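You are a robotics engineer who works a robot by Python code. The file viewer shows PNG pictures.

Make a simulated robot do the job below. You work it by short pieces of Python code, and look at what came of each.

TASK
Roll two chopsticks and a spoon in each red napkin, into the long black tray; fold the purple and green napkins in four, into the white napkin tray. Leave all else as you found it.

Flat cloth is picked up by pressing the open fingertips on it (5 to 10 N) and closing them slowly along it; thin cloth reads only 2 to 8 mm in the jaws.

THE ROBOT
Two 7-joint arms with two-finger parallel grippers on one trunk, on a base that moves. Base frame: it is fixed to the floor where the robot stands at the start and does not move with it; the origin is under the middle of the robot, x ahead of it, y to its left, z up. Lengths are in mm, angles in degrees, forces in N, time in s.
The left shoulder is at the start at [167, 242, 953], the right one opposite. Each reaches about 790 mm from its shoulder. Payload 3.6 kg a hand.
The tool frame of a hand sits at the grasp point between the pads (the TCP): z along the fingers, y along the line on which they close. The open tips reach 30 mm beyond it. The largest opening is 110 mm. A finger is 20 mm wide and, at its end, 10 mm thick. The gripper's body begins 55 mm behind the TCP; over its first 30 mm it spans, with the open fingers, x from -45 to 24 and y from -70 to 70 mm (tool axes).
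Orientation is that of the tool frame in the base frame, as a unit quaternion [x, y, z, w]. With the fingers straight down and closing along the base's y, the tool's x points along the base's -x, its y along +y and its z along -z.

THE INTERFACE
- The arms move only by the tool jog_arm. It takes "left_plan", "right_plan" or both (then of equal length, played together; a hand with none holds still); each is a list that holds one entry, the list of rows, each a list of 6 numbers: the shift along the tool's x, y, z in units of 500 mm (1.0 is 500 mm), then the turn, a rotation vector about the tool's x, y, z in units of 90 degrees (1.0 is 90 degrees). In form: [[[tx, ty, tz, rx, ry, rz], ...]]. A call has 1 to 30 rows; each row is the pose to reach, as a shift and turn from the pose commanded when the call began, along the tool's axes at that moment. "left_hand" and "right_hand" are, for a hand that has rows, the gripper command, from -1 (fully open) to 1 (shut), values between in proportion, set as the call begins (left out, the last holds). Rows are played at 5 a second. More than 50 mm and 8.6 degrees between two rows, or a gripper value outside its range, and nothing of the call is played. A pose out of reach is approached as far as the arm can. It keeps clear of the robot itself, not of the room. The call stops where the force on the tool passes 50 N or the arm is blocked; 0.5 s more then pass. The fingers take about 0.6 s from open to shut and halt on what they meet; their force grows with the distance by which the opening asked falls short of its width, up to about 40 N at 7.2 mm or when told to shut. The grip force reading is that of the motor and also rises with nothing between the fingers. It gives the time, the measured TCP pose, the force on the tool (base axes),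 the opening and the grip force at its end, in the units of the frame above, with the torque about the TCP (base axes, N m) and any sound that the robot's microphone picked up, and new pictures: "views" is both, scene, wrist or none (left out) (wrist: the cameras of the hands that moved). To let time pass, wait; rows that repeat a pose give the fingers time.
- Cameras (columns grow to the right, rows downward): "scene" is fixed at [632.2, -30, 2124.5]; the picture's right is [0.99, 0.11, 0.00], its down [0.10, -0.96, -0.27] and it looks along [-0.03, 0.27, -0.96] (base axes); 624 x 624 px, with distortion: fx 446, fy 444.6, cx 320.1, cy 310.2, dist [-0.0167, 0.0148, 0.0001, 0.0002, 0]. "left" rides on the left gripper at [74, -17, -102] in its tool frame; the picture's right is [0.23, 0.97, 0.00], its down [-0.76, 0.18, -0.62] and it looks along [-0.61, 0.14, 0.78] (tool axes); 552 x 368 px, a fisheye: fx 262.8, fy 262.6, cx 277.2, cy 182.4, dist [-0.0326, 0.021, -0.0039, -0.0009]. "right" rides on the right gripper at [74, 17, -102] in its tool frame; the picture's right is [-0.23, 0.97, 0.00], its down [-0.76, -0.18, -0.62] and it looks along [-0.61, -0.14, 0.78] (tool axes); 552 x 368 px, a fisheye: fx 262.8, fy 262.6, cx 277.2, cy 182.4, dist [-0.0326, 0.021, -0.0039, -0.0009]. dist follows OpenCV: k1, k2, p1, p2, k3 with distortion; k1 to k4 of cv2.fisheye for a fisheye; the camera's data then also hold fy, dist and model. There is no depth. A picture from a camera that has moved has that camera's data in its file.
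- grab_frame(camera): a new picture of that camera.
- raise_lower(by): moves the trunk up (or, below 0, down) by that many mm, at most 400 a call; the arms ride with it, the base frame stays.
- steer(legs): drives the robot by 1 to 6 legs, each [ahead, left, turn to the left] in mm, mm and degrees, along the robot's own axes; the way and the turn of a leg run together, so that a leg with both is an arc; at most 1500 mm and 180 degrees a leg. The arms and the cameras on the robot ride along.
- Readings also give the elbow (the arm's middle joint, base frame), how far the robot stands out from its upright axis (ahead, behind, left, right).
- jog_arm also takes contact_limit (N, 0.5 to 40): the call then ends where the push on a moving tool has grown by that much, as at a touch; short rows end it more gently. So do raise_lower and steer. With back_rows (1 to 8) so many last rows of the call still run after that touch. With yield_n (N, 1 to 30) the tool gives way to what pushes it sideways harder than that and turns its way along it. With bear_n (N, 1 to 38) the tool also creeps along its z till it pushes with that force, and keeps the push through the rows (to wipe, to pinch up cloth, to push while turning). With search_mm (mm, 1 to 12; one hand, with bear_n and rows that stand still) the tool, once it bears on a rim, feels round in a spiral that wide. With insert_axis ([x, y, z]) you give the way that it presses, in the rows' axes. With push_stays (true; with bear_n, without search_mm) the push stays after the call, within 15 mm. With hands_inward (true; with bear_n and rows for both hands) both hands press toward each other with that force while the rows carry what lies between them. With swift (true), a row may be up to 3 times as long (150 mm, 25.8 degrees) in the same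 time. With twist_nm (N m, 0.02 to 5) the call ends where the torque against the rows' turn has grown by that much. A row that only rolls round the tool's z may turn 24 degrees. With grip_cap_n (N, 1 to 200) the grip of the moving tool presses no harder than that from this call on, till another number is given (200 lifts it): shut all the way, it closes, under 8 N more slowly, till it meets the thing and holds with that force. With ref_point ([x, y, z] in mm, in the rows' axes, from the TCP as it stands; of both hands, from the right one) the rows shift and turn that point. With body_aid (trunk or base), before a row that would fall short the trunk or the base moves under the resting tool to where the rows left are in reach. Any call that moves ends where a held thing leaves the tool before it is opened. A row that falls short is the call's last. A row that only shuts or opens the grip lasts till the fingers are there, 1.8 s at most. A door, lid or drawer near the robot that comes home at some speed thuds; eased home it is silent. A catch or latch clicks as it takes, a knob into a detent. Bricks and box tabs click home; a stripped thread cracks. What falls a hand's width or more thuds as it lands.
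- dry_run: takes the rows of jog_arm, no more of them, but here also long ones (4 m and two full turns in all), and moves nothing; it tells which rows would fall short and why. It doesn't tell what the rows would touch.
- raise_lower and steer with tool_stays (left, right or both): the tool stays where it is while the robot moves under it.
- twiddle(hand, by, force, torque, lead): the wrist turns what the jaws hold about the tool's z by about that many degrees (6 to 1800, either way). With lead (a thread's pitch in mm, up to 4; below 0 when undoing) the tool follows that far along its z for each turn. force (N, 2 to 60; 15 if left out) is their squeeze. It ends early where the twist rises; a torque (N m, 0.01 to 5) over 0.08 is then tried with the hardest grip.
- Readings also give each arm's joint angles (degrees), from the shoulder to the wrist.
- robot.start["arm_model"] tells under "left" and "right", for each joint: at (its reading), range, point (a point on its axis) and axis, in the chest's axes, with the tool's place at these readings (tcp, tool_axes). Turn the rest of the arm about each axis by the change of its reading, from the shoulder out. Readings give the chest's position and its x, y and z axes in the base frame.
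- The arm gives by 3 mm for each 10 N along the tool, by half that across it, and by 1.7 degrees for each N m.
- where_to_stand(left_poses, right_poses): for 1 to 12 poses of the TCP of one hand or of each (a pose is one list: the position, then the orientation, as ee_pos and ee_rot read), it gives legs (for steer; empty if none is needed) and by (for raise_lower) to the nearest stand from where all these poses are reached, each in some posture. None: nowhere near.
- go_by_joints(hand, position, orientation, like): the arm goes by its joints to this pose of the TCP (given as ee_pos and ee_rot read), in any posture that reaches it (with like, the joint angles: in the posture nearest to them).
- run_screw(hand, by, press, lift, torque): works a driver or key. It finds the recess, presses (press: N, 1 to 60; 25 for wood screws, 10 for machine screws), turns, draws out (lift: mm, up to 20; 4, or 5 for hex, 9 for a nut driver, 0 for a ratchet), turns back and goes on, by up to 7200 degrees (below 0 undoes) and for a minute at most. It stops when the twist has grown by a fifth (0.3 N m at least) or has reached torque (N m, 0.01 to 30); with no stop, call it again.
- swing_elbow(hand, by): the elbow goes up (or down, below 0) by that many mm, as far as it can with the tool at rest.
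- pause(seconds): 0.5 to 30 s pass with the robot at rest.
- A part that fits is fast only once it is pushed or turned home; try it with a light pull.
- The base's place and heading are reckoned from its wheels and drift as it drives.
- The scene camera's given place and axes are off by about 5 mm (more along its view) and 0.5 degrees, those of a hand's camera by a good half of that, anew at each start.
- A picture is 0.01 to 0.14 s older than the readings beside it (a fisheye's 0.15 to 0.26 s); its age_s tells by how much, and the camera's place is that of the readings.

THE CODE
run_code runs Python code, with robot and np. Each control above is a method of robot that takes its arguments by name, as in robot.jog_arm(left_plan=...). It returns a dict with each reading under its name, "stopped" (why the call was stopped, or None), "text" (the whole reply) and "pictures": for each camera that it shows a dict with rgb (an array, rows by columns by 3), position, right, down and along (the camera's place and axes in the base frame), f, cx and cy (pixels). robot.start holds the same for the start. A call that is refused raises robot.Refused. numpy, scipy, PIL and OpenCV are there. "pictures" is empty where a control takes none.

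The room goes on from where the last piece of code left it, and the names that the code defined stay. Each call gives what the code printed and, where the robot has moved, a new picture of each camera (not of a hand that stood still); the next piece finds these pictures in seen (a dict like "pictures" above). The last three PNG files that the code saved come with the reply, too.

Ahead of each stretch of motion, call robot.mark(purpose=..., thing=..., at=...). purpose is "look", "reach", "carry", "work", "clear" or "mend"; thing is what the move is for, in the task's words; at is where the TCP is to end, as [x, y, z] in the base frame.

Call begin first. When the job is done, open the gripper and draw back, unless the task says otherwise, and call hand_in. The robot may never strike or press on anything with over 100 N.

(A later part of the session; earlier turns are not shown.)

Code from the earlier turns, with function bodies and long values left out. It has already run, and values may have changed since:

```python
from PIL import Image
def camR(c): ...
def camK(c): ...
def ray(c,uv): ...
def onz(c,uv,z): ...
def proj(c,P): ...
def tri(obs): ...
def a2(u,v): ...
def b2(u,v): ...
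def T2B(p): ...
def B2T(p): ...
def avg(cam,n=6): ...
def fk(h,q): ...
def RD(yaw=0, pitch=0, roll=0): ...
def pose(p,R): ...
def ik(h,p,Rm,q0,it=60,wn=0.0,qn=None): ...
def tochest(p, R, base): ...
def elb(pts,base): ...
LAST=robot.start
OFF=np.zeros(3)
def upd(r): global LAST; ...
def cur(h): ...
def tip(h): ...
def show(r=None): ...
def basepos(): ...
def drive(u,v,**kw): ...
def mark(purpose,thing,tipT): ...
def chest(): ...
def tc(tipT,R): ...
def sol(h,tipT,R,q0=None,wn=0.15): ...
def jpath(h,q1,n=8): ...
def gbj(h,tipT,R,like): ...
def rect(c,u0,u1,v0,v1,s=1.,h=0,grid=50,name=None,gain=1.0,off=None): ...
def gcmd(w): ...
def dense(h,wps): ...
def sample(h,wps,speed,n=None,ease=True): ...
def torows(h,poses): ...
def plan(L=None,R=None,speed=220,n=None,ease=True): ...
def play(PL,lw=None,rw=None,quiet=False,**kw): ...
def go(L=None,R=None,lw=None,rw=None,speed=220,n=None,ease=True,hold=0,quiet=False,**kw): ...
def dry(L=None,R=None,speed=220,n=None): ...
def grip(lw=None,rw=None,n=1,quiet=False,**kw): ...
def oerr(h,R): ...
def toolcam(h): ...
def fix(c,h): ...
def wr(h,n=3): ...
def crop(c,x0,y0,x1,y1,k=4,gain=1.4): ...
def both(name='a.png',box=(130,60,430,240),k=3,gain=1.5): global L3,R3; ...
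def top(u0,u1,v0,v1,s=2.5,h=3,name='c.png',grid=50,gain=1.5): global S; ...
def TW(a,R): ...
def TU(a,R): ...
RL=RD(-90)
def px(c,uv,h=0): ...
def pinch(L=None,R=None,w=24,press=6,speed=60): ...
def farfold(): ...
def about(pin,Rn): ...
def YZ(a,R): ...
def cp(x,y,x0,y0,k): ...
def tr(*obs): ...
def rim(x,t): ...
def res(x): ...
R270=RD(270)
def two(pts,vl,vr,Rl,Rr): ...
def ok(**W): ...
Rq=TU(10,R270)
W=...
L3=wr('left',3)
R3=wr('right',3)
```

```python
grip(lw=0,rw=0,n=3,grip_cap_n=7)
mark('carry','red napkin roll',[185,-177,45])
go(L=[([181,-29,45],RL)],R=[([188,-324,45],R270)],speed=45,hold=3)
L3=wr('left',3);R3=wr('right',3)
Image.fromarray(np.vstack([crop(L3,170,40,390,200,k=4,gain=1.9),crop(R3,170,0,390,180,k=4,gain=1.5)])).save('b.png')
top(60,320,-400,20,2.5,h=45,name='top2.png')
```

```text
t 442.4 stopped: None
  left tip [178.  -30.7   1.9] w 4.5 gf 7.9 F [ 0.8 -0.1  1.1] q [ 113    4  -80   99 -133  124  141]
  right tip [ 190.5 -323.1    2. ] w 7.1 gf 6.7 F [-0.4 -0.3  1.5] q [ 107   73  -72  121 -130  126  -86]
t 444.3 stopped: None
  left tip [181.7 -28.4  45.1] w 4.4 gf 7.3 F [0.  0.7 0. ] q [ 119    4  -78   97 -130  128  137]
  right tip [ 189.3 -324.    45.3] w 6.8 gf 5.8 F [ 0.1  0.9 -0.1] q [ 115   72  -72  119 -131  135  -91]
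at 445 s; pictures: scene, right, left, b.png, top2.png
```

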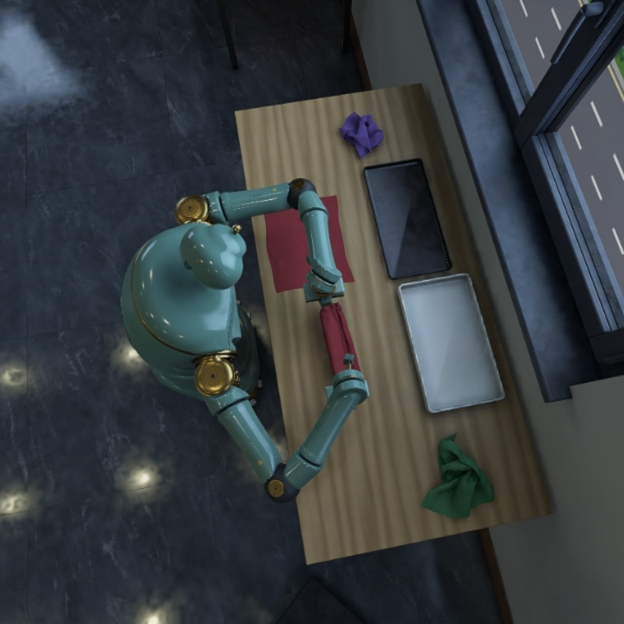

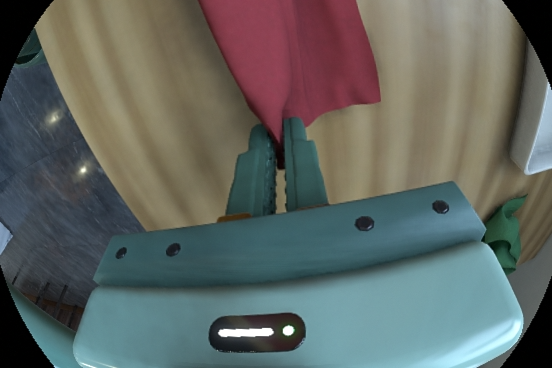

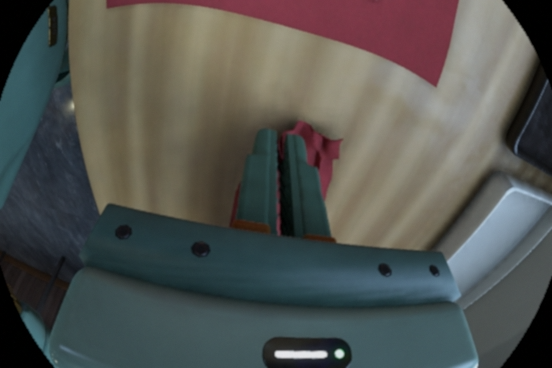

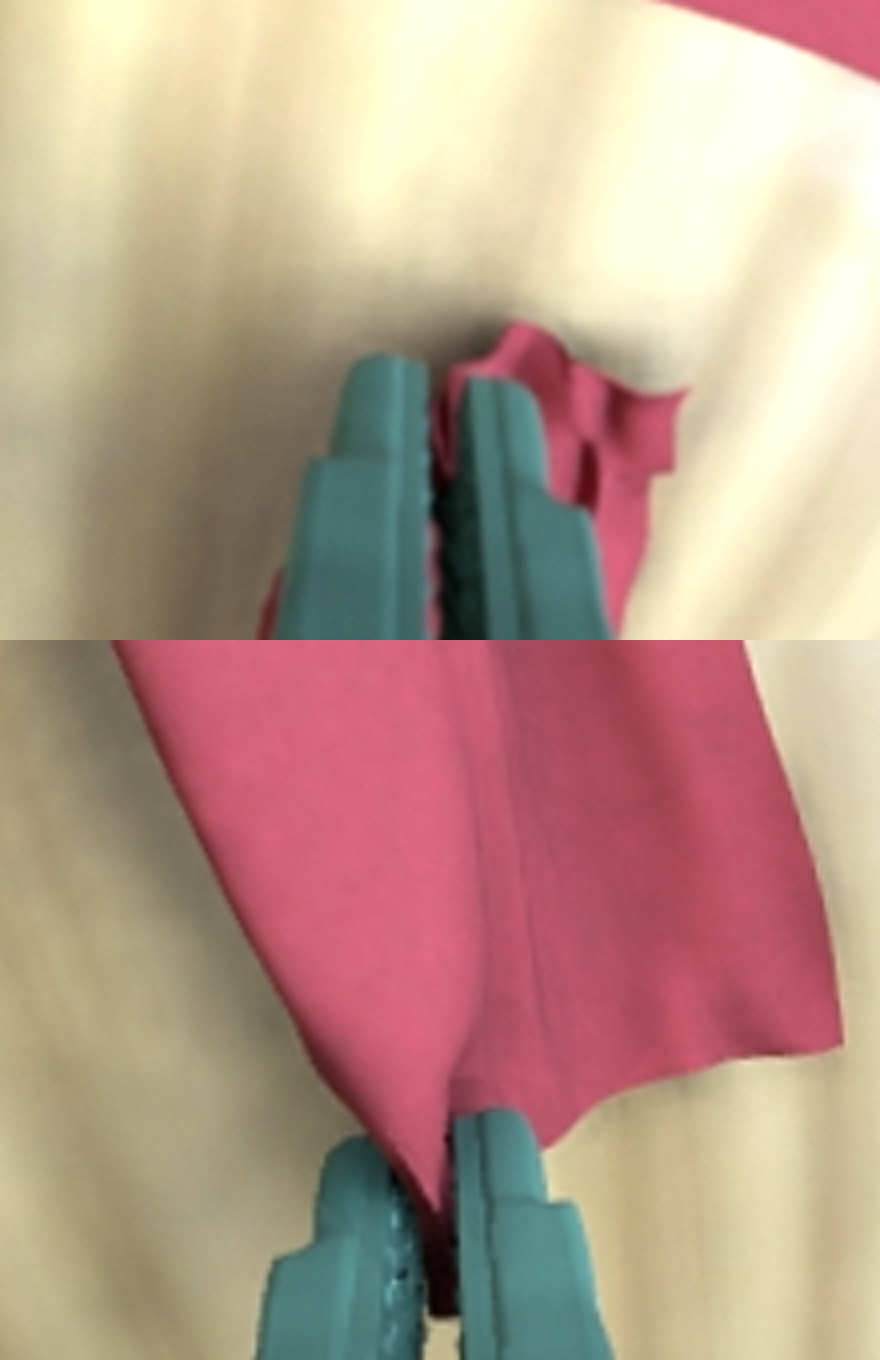

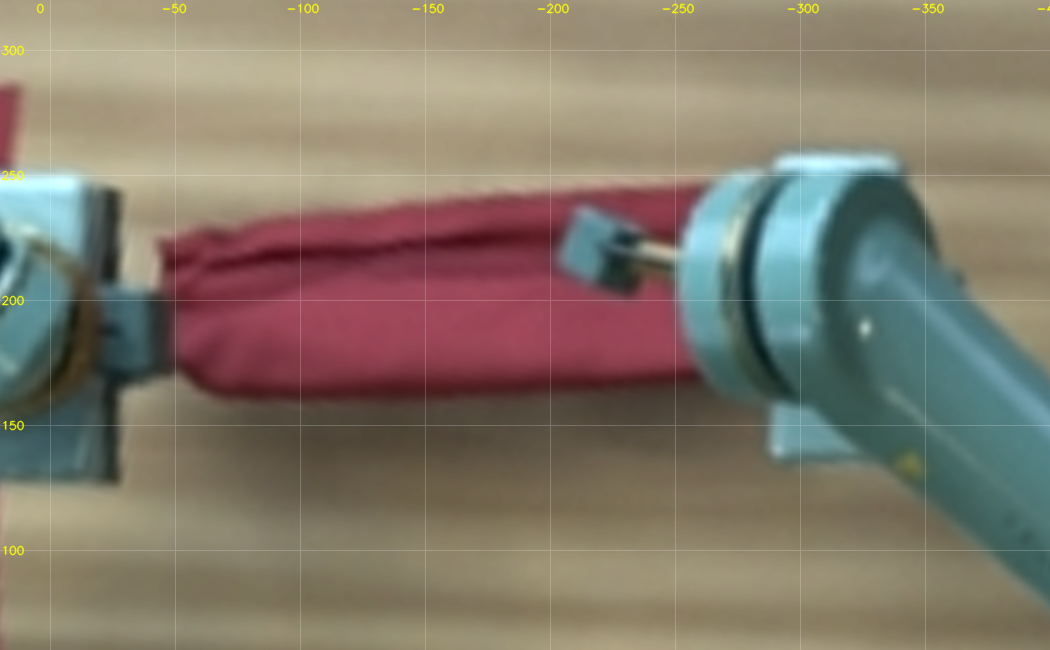

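```python
mark('carry','red napkin roll',[300,215,105])
def par(pts,half=147.0,Rl=RL,Rr=R270):
    return dict(L=[([u,v+half,z],TW(t,Rl)) for u,v,z,t in pts],R=[([u,v-half,z],TW(t,Rr)) for u,v,z,t in pts])
W=par([(200,-165,95,0),(235,-70,108,0),(260,12,108,0)])
if ok(**W):
    go(**W,speed=110,hold=1)
    r=drive(-250,215);show();print(basepos(),r['text'][:300])
    both('a.png',box=(100,0,552,260),k=2)
    top(200,680,-50,480,2.0,name='top2.png')
```

```text
7 every row is in reach
t 448.3 stopped: None
  left tip [260.2 158.2 105.8] w 4.4 gf 6.9 F [-0.3  0.6 -0.5] q [ 130   32  -83   96 -123  131  108]
  right tip [ 259.9 -133.   108.8] w 6.8 gf 5.3 F [ 0.4 -0.4 -0.4] q [ 126   34  -76   98 -130  139  -74]
t 462.6 stopped: None
  left tip [317.6 357.9 106.1] w 4.4 gf 6.8 F [ 0.5 -0.6 -0.5] q [ 130   32  -83   96 -123  131  108]
  right tip [313.4  64.5 109.2] w 6.8 gf 5.4 F [ 0.4  0.1 -1.1] q [ 126   34  -76   98 -130  139  -74]
(array([-250.4,  217.9]), np.float64(0.1999999999999993)) clock: 462.6
left_ee_pos: [619.2, 783.1, 916.1]
left_ee_rot: [0.603, 0.798, 0.001, -0.003]
left_ft_force: [0.6, -0.4, -0.5]
left_ft_torque: [0.02, 0.0, 0.02]
left_width: 4.4
left_grasp_force: 6.8
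left_joint angles: [130.2, 32.3, -82.7, 96.3, -122.6, 131.1, 108.0]
left_elbow: [417.2, 975.1, 1031.2]
r
at 463 s; pictures: scene, right, left, a.png, top2.png
```

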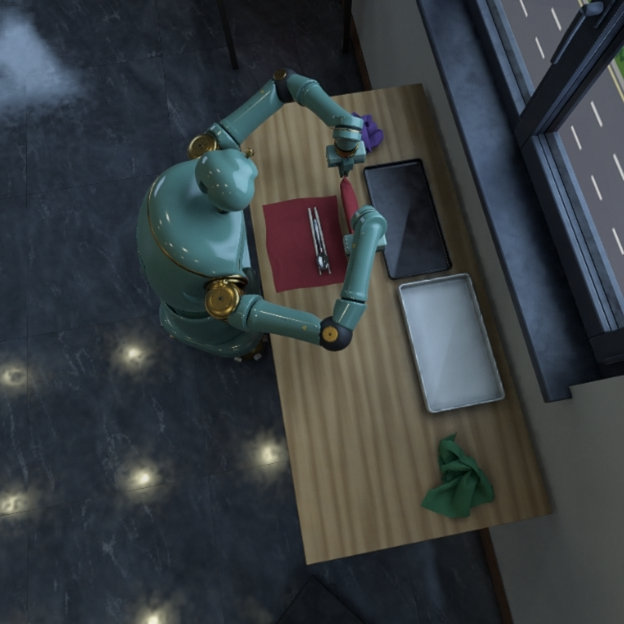

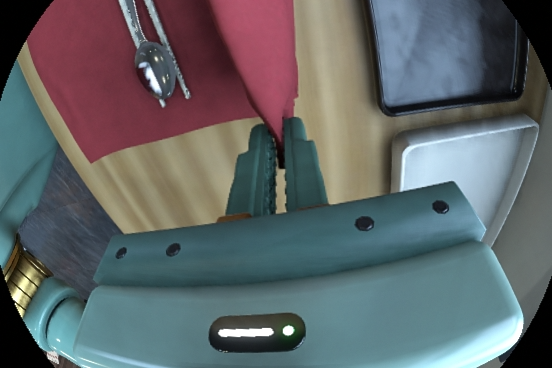

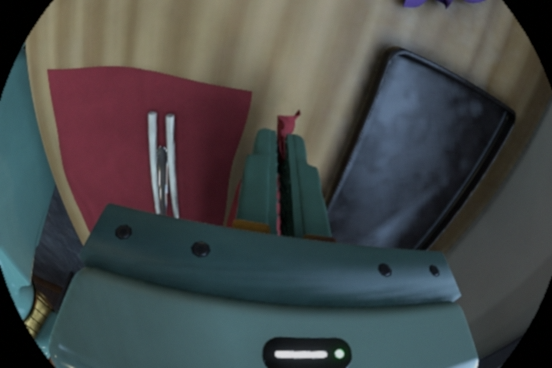

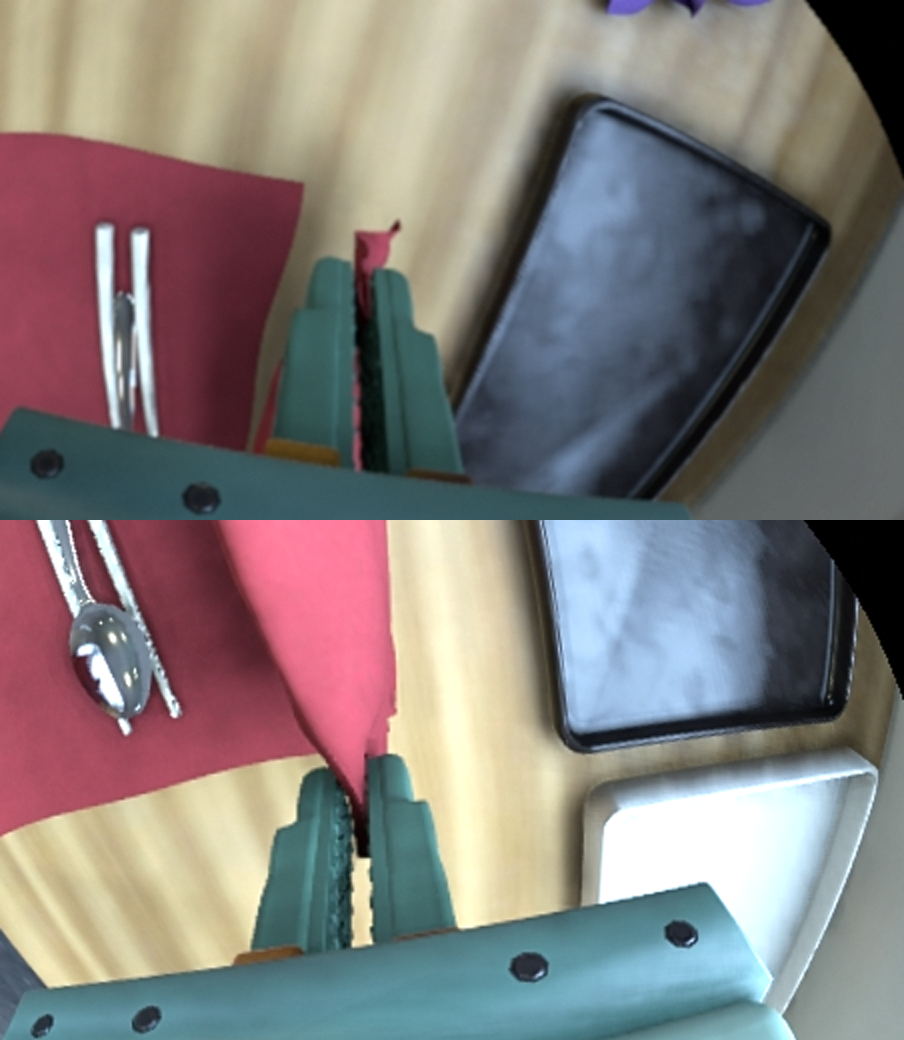

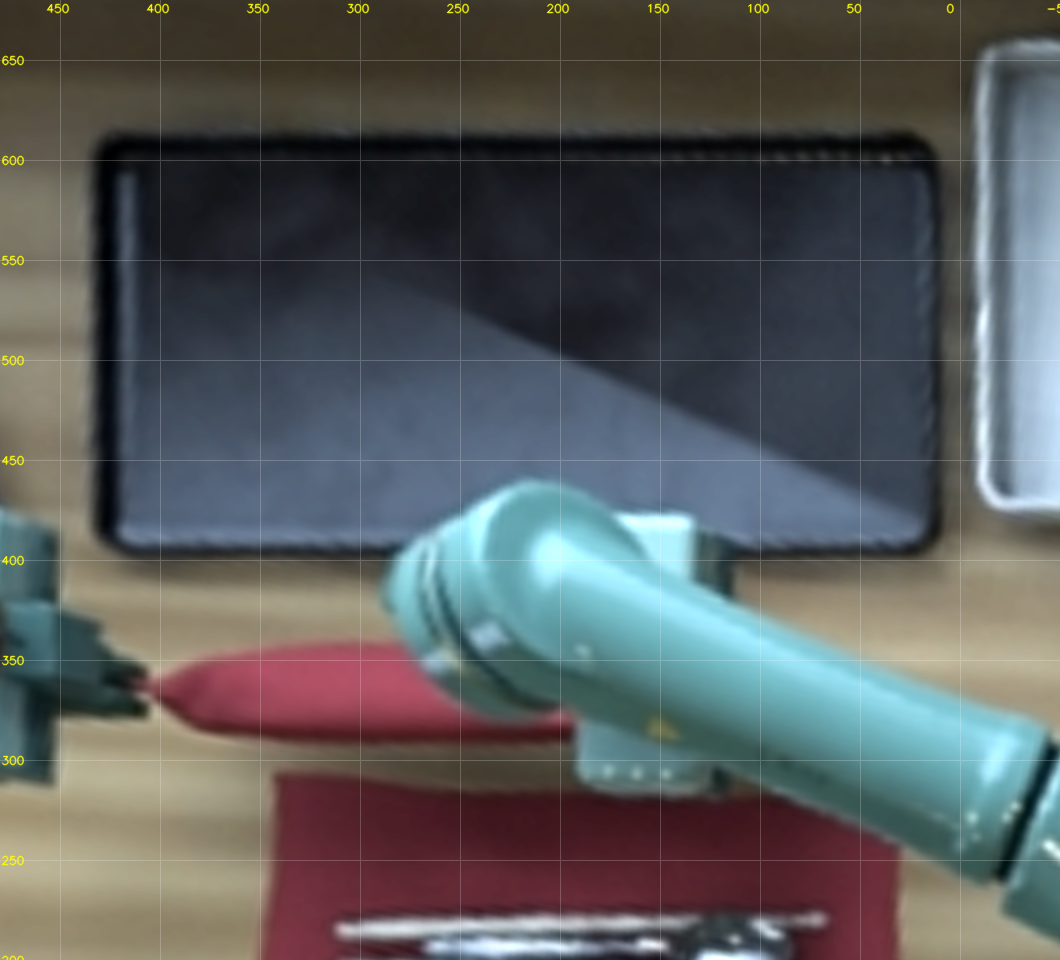

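```python
L3=wr('left',6);R3=wr('right',6)
Image.fromarray(np.vstack([rect(L3,20,640,250,480,2,h=1,grid=25,gain=1.9).transpose(1,0,2),rect(R3,20,640,-60,170,2,h=1,grid=25,gain=1.5).transpose(1,0,2)])).save('a.png')
print('L corners',px(L3,cp(303,183,100,0,2),1),px(L3,(48.5,69),1))
print('R corners',px(R3,(91,162.5),1))
Image.fromarray(np.vstack([crop(L3,360,30,530,150,k=6,gain=2.2),crop(R3,365,50,535,140,k=6,gain=1.8)])).save('b.png')
```

```text
L corners [296.3 352.    1. ] [ 49.1 359.2   1. ]
R corners [48.1 46.   1. ]
at 463 s; pictures: a.png, b.png
```

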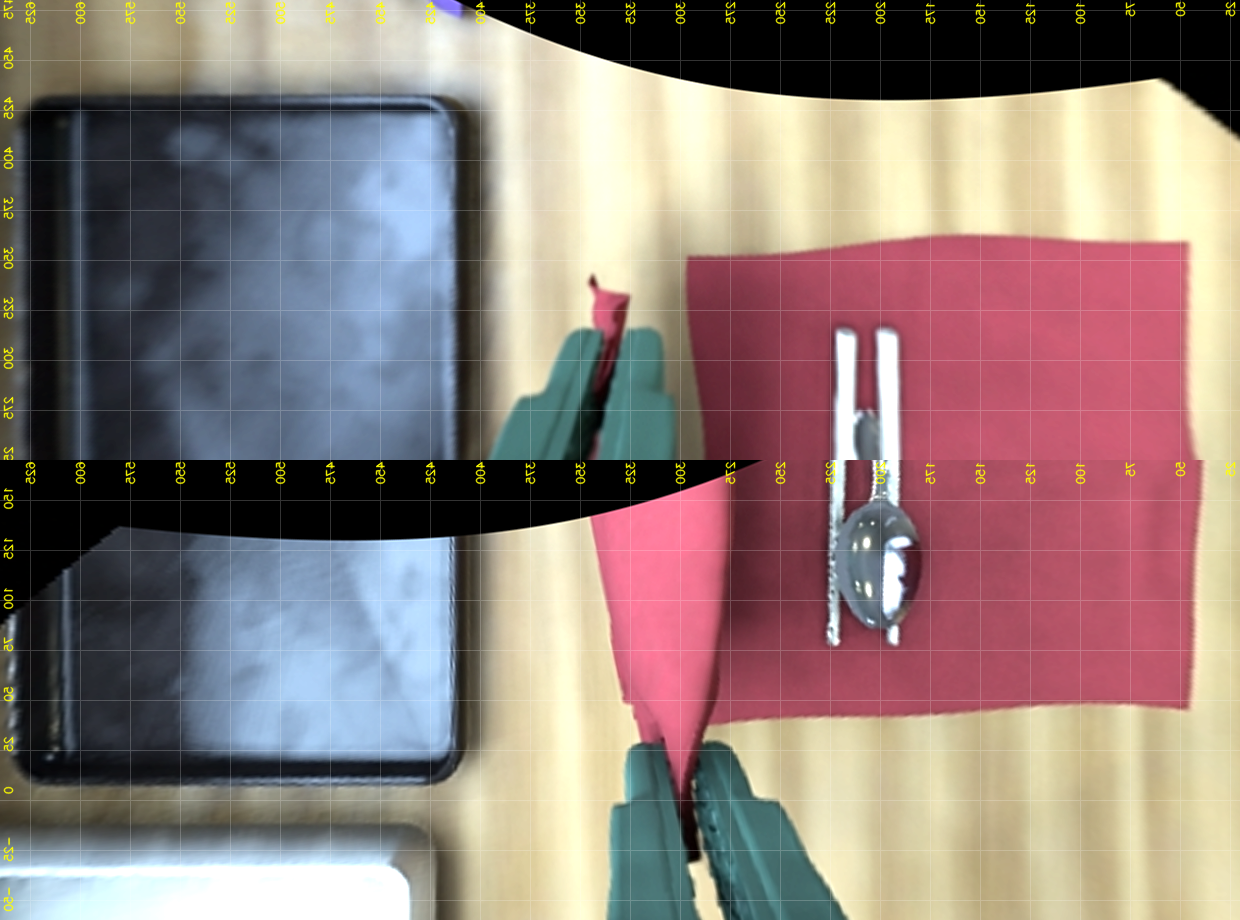

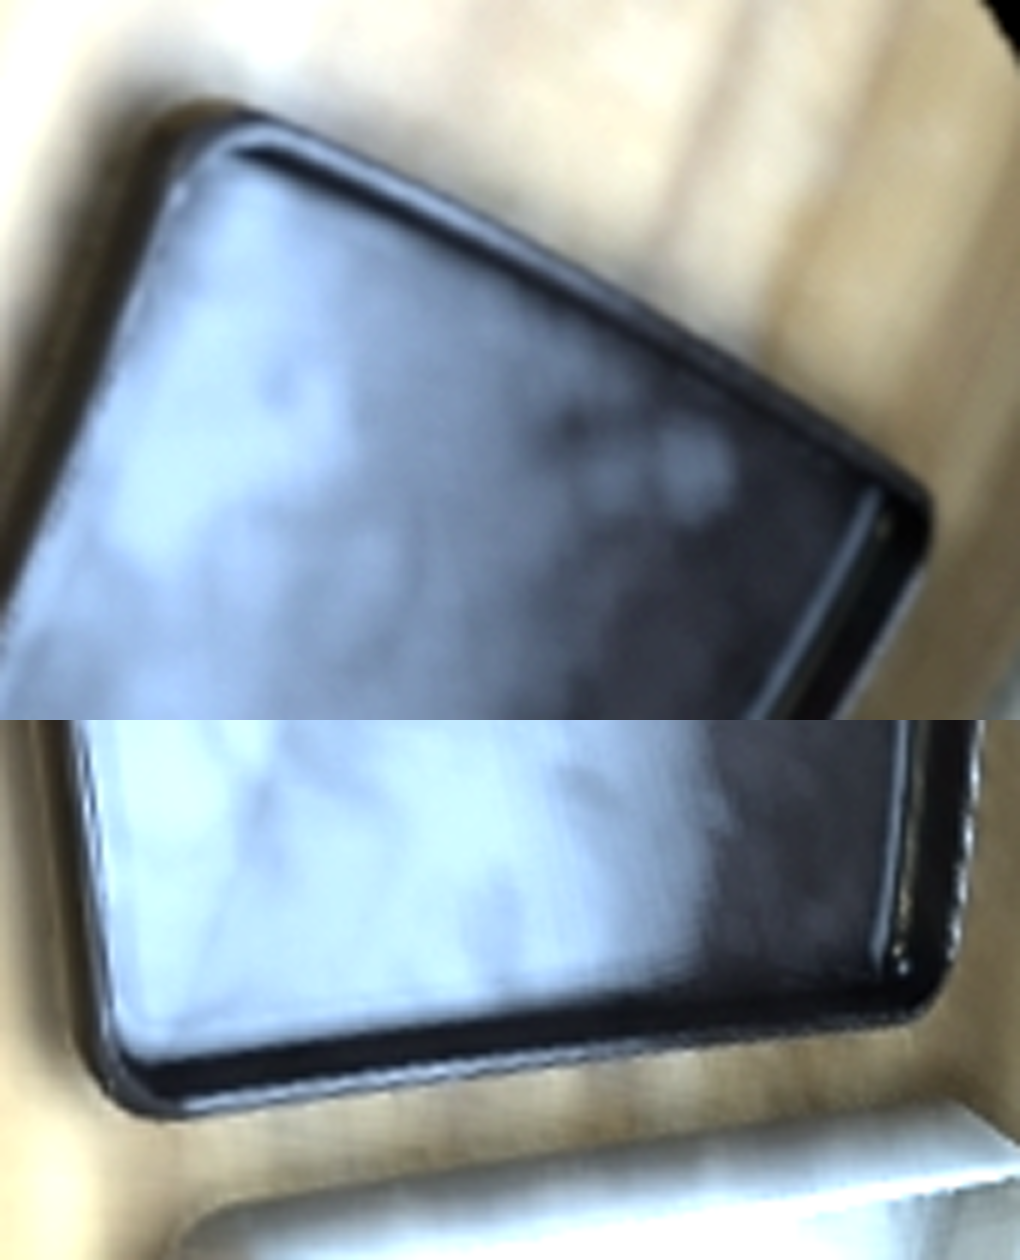

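```python
OFF[:]=[-1,-5,0]
mark('work','red napkin roll',[470,220,32])
W=par([(365,216,80,0),(405,219,50,0),(440,220,40,3),(475,220,33,9)])
if ok(**W):
    go(**W,speed=70,hold=1)
    both('a.png',box=(130,0,430,220),k=3,gain=1.7)
    top(300,680,-20,460,2.2,h=30,name='top2.png',gain=1.9)
```

```text
6 every row is in reach
t 465.8 stopped: None
  left tip [474.4 366.2  34. ] w 4.4 gf 6.6 F [ 0.3 -0.3 -1.2] q [ 121   21  -86   64 -129  112   96]
  right tip [474.8  73.1  32.3] w 6.8 gf 5.5 F [0.1 0.2 0.1] q [ 118   19  -79   63 -138  117  -86]
at 466 s; pictures: scene, right, left, a.png, top2.png
```

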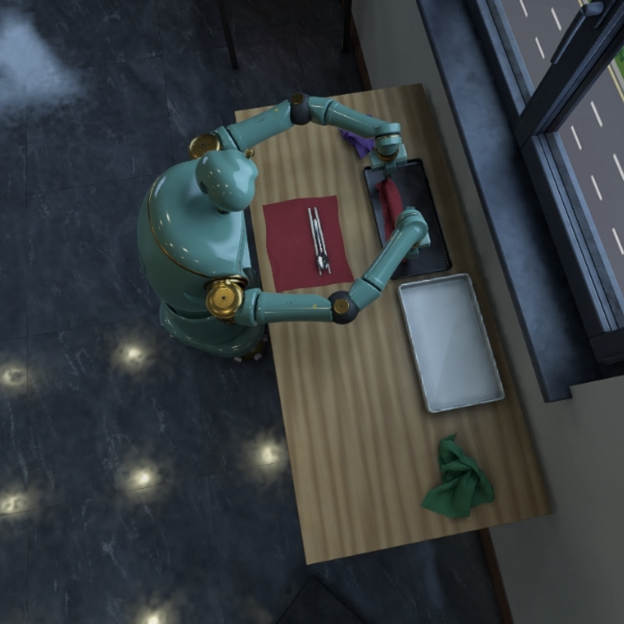

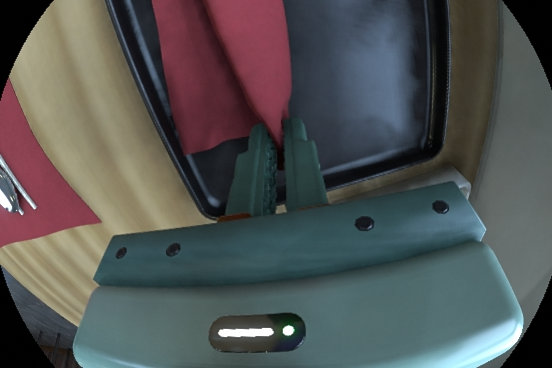

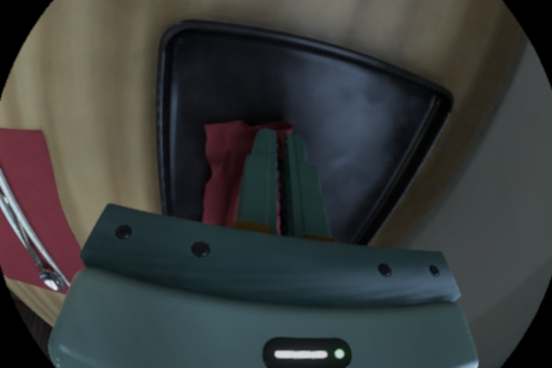

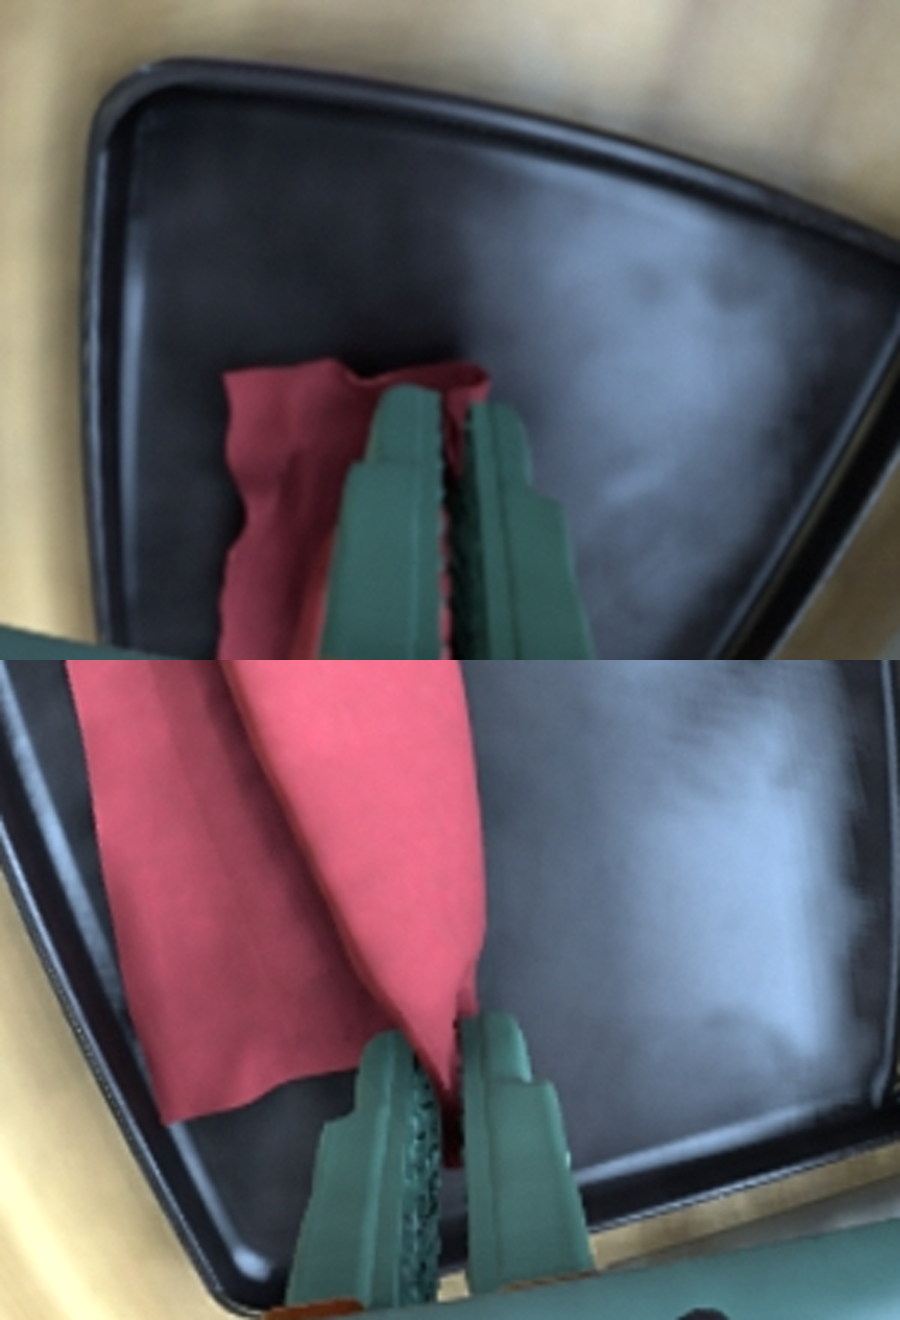

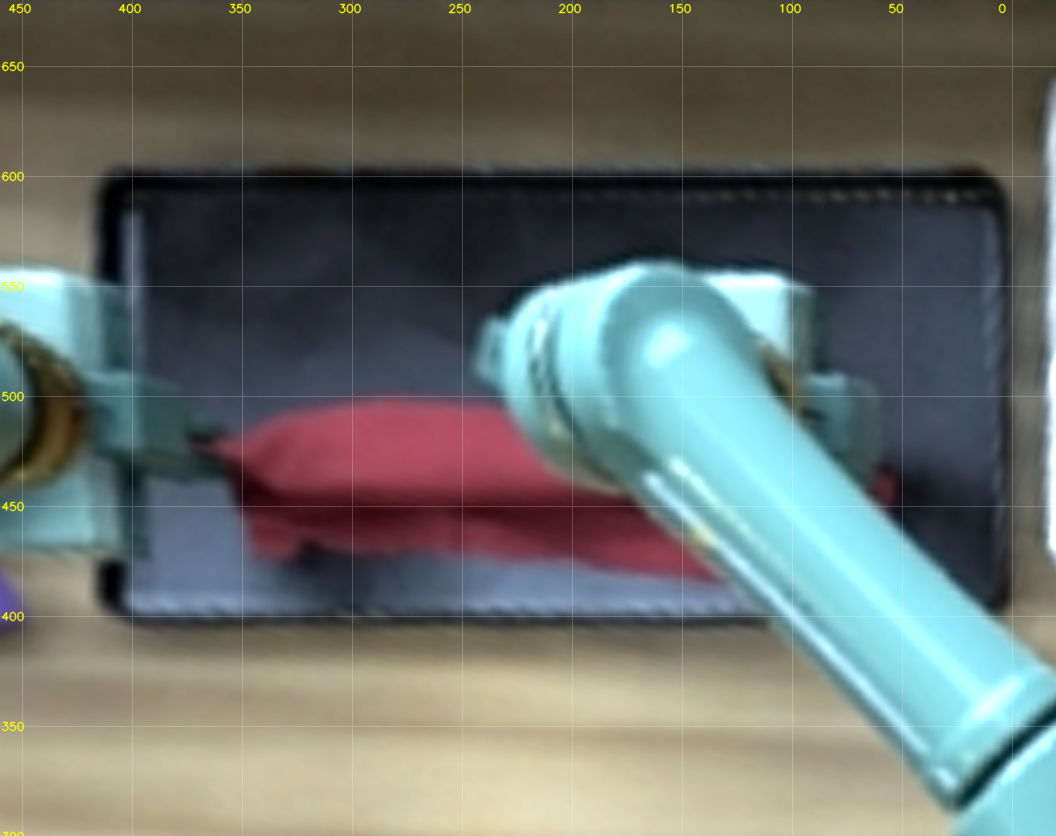

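```python
mark('carry','red napkin roll',[556,220,15])
W=par([(520,220,27,20),(556,220,15,30)])
if ok(**W):
    go(**W,speed=55,hold=2)
    both('a.png',box=(130,0,430,220),k=3,gain=1.7)
    top(380,680,-20,460,2.4,h=12,name='top2.png',gain=1.9)
```

```text
4 every row is in reach
t 468.1 stopped: None
  left tip [556.2 367.8  16.7] w 4.2 gf 6.4 F [-0.9  0.3  0.4] q [ 114   21  -82   64 -140   89  108]
  right tip [556.9  73.9  16.5] w 6.7 gf 4.8 F [-0.7 -0.2 -0.4] q [ 112   18  -78   62 -145   92  -74]
at 468 s; pictures: scene, right, left, a.png, top2.png
```

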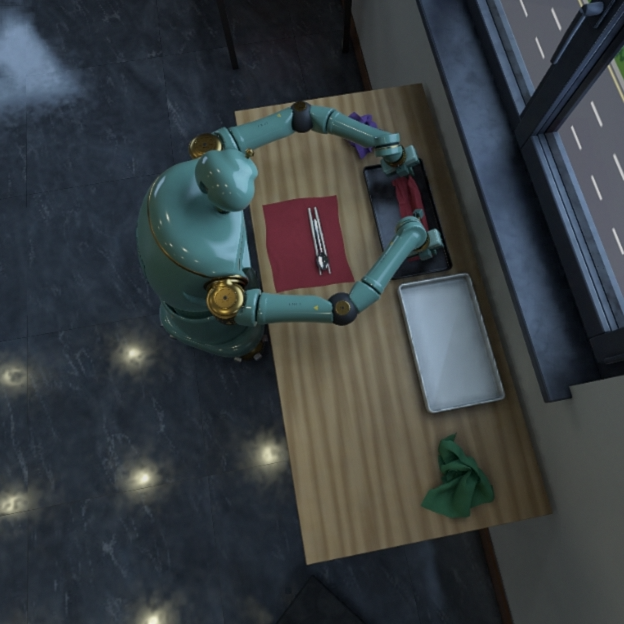

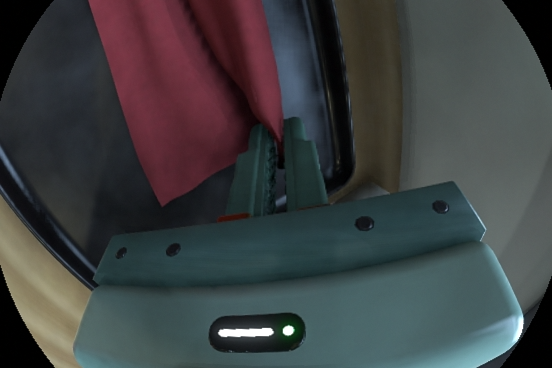

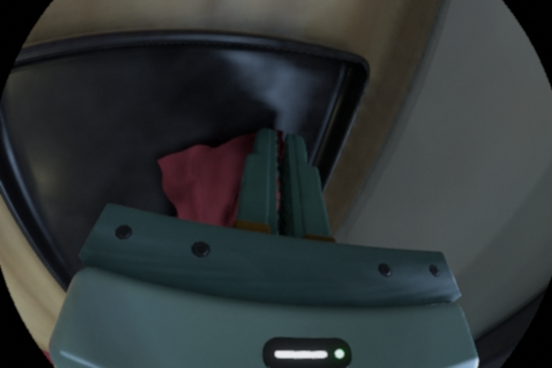

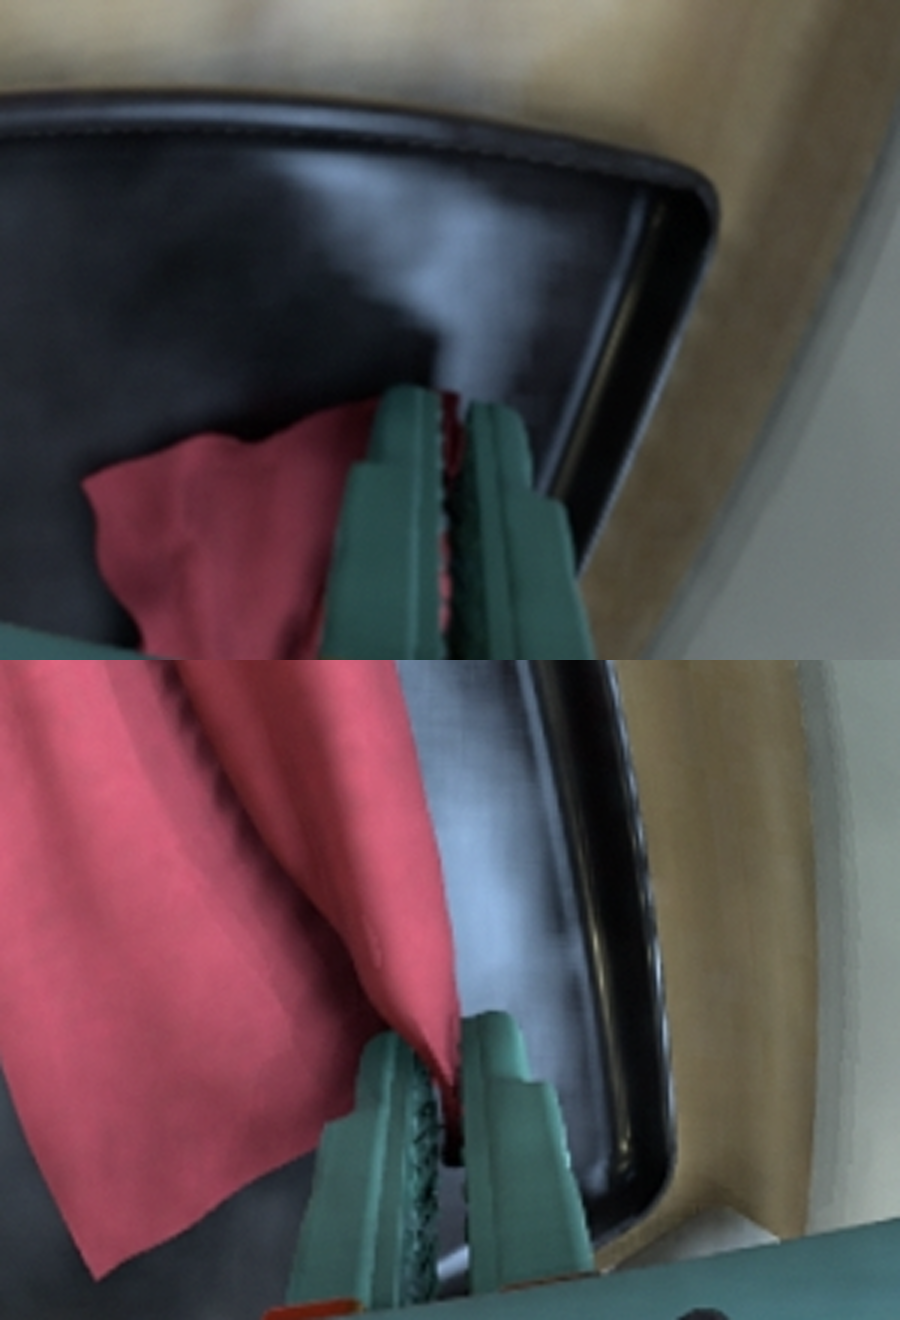

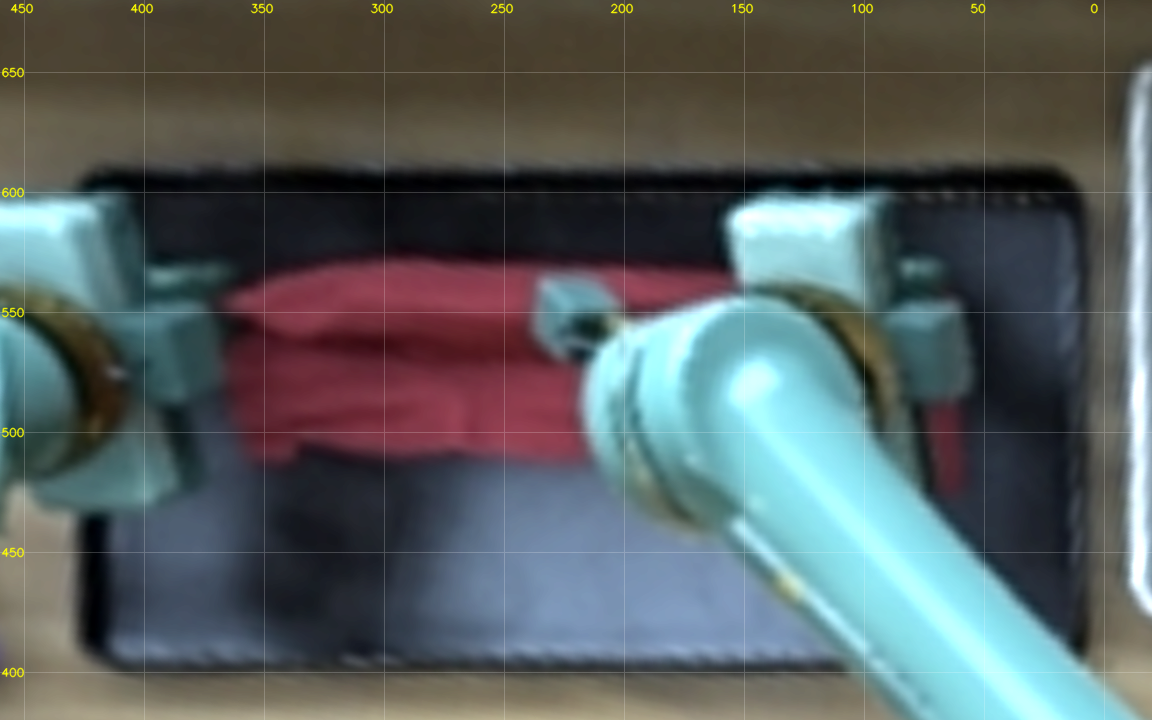

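```python
W=par([(566,220,22,35),(578,220,17,38)])
if ok(**W):
    go(**W,speed=45,hold=1,quiet=True)
    grip(lw=20,rw=20,n=2)
    mark('clear','red napkin roll',[560,220,62])
    W=par([(566,220,42,34),(560,220,64,26)],half=140)
    go(**W,speed=80)
    both('a.png',box=(130,0,430,220),k=3,gain=1.7)
    top(380,680,-20,460,2.4,h=12,name='top2.png',gain=1.9)
```

```text
2 every row is in reach
t 470.2 stopped: None
  left tip [577.7 367.2  17. ] w 20.2 gf 0.0 F [1.8 0.4 5.1] q [ 112   22  -81   66 -146   81  114]
  right tip [576.8  73.6  18.9] w 19.2 gf 0.0 F [ 1.6 -1.8  3.7] q [ 112   20  -82   64 -146   82  -65]
t 471.7 stopped: None
  left tip [561.7 361.7  62.5] w 20.3 gf 0.1 F [0.  0.5 2.1] q [ 120   14  -82   50 -135   96   97]
  right tip [561.   80.6  61.8] w 19.9 gf 0.1 F [-0.6  0.6 -0.2] q [ 121   12  -83   49 -135   95  -81]
at 472 s; pictures: scene, right, left, a.png, top2.png
```

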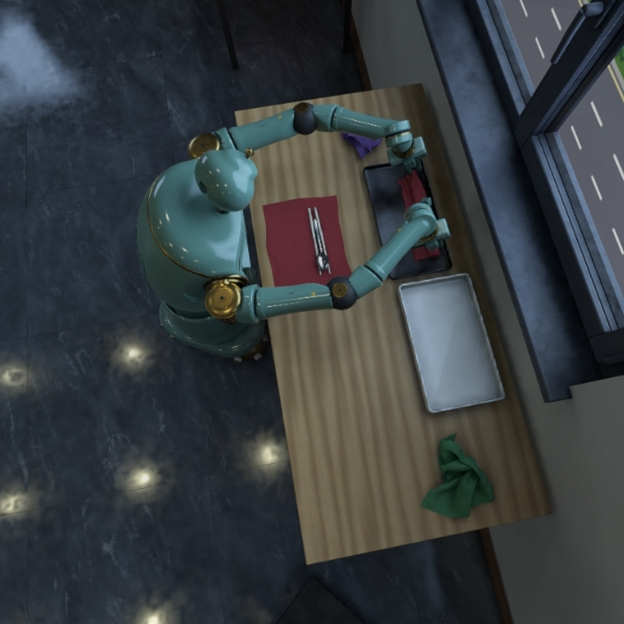

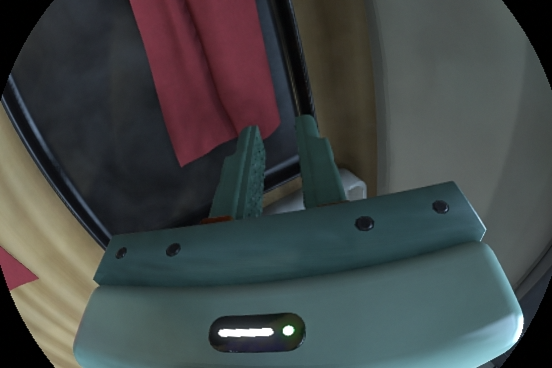

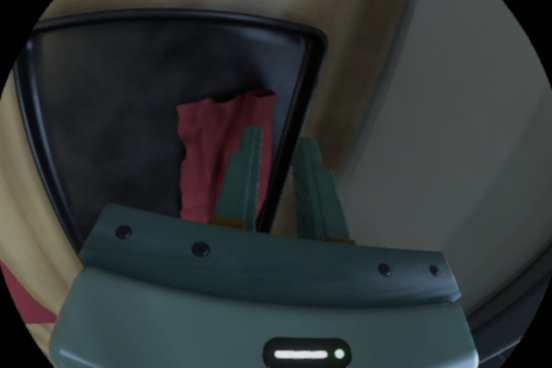

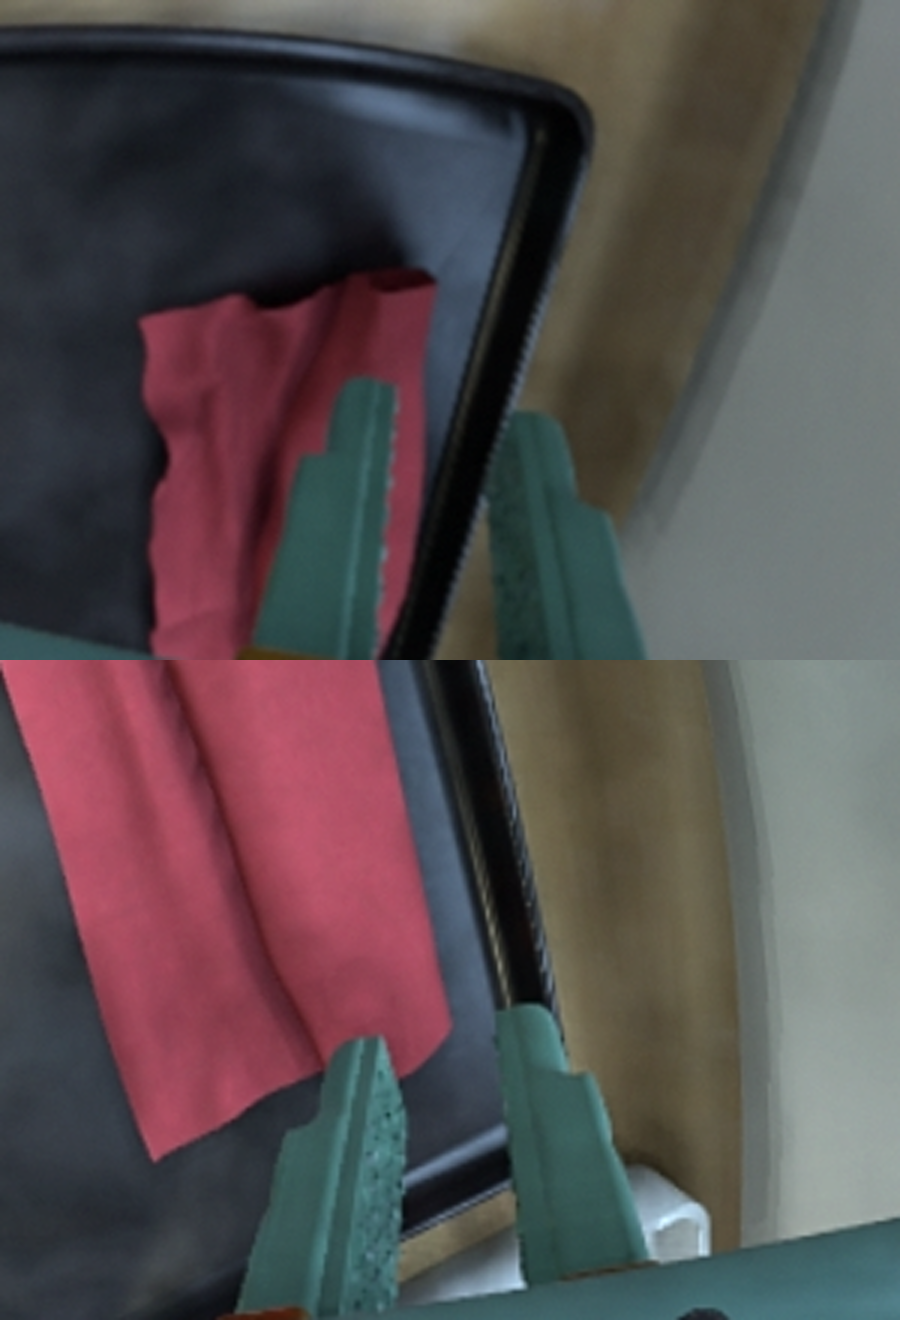

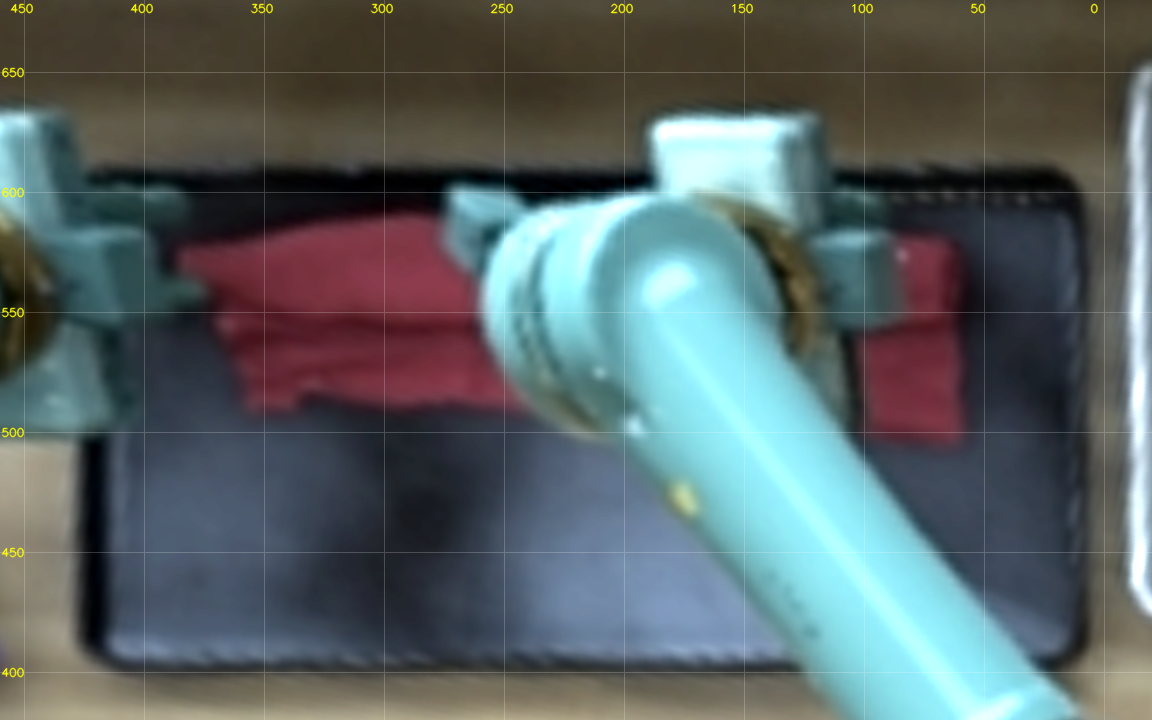

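```python
Image.fromarray(np.hstack([rect(L3,470,630,270,400,4.5,h=12,grid=10,gain=2.3),rect(R3,470,630,40,170,4.5,h=12,grid=10,gain=1.8)])).save('a.png')
print(LAST['text'][-900:])
```

```text
1, 0.178, 0.131]
left_ft_force: [-0.1, 0.5, 2.1]
left_ft_torque: [0.01, 0.0, -0.01]
left_width: 20.3
left_grasp_force: 0.1
left_joint angles: [120.5, 14.2, -82.5, 49.9, -135.2, 95.8, 96.6]
left_elbow: [481.7, 900.7, 990.7]
right_ee_pos: [918.5, 588.4, 868.8]
right_ee_rot: [0.582, 0.782, 0.179, 0.135]
right_ft_force: [-0.7, 0.4, -0.2]
right_ft_torque: [0.01, 0.01, -0.02]
right_width: 19.9
right_grasp_force: 0.1
right_joint angles: [120.8, 12.4, -83.4, 49.4, -134.9, 95.2, -81.1]
right_elbow: [649.5, 354.3, 989.2]
left joints allow a turn about the tool's z of: [270.0, -80.0]
right joints allow a turn about the tool's z of: [260.0, -90.0]
trunk travel left (down, up): [-73.0, 690.0]
robot x, y, heading: [114.8, 486.7, 16.8]
stands out: [835.0, 312.0, 361.0, 350.0]
chest position: [254.3, 527.6, 960.6]
chest axes: [[0.8717, 0.2612, -0.4146], [-0.287, 0.9579, -0.0001], [0.3971, 0.1191, 0.91]]
at 472 s; pictures: a.png
```

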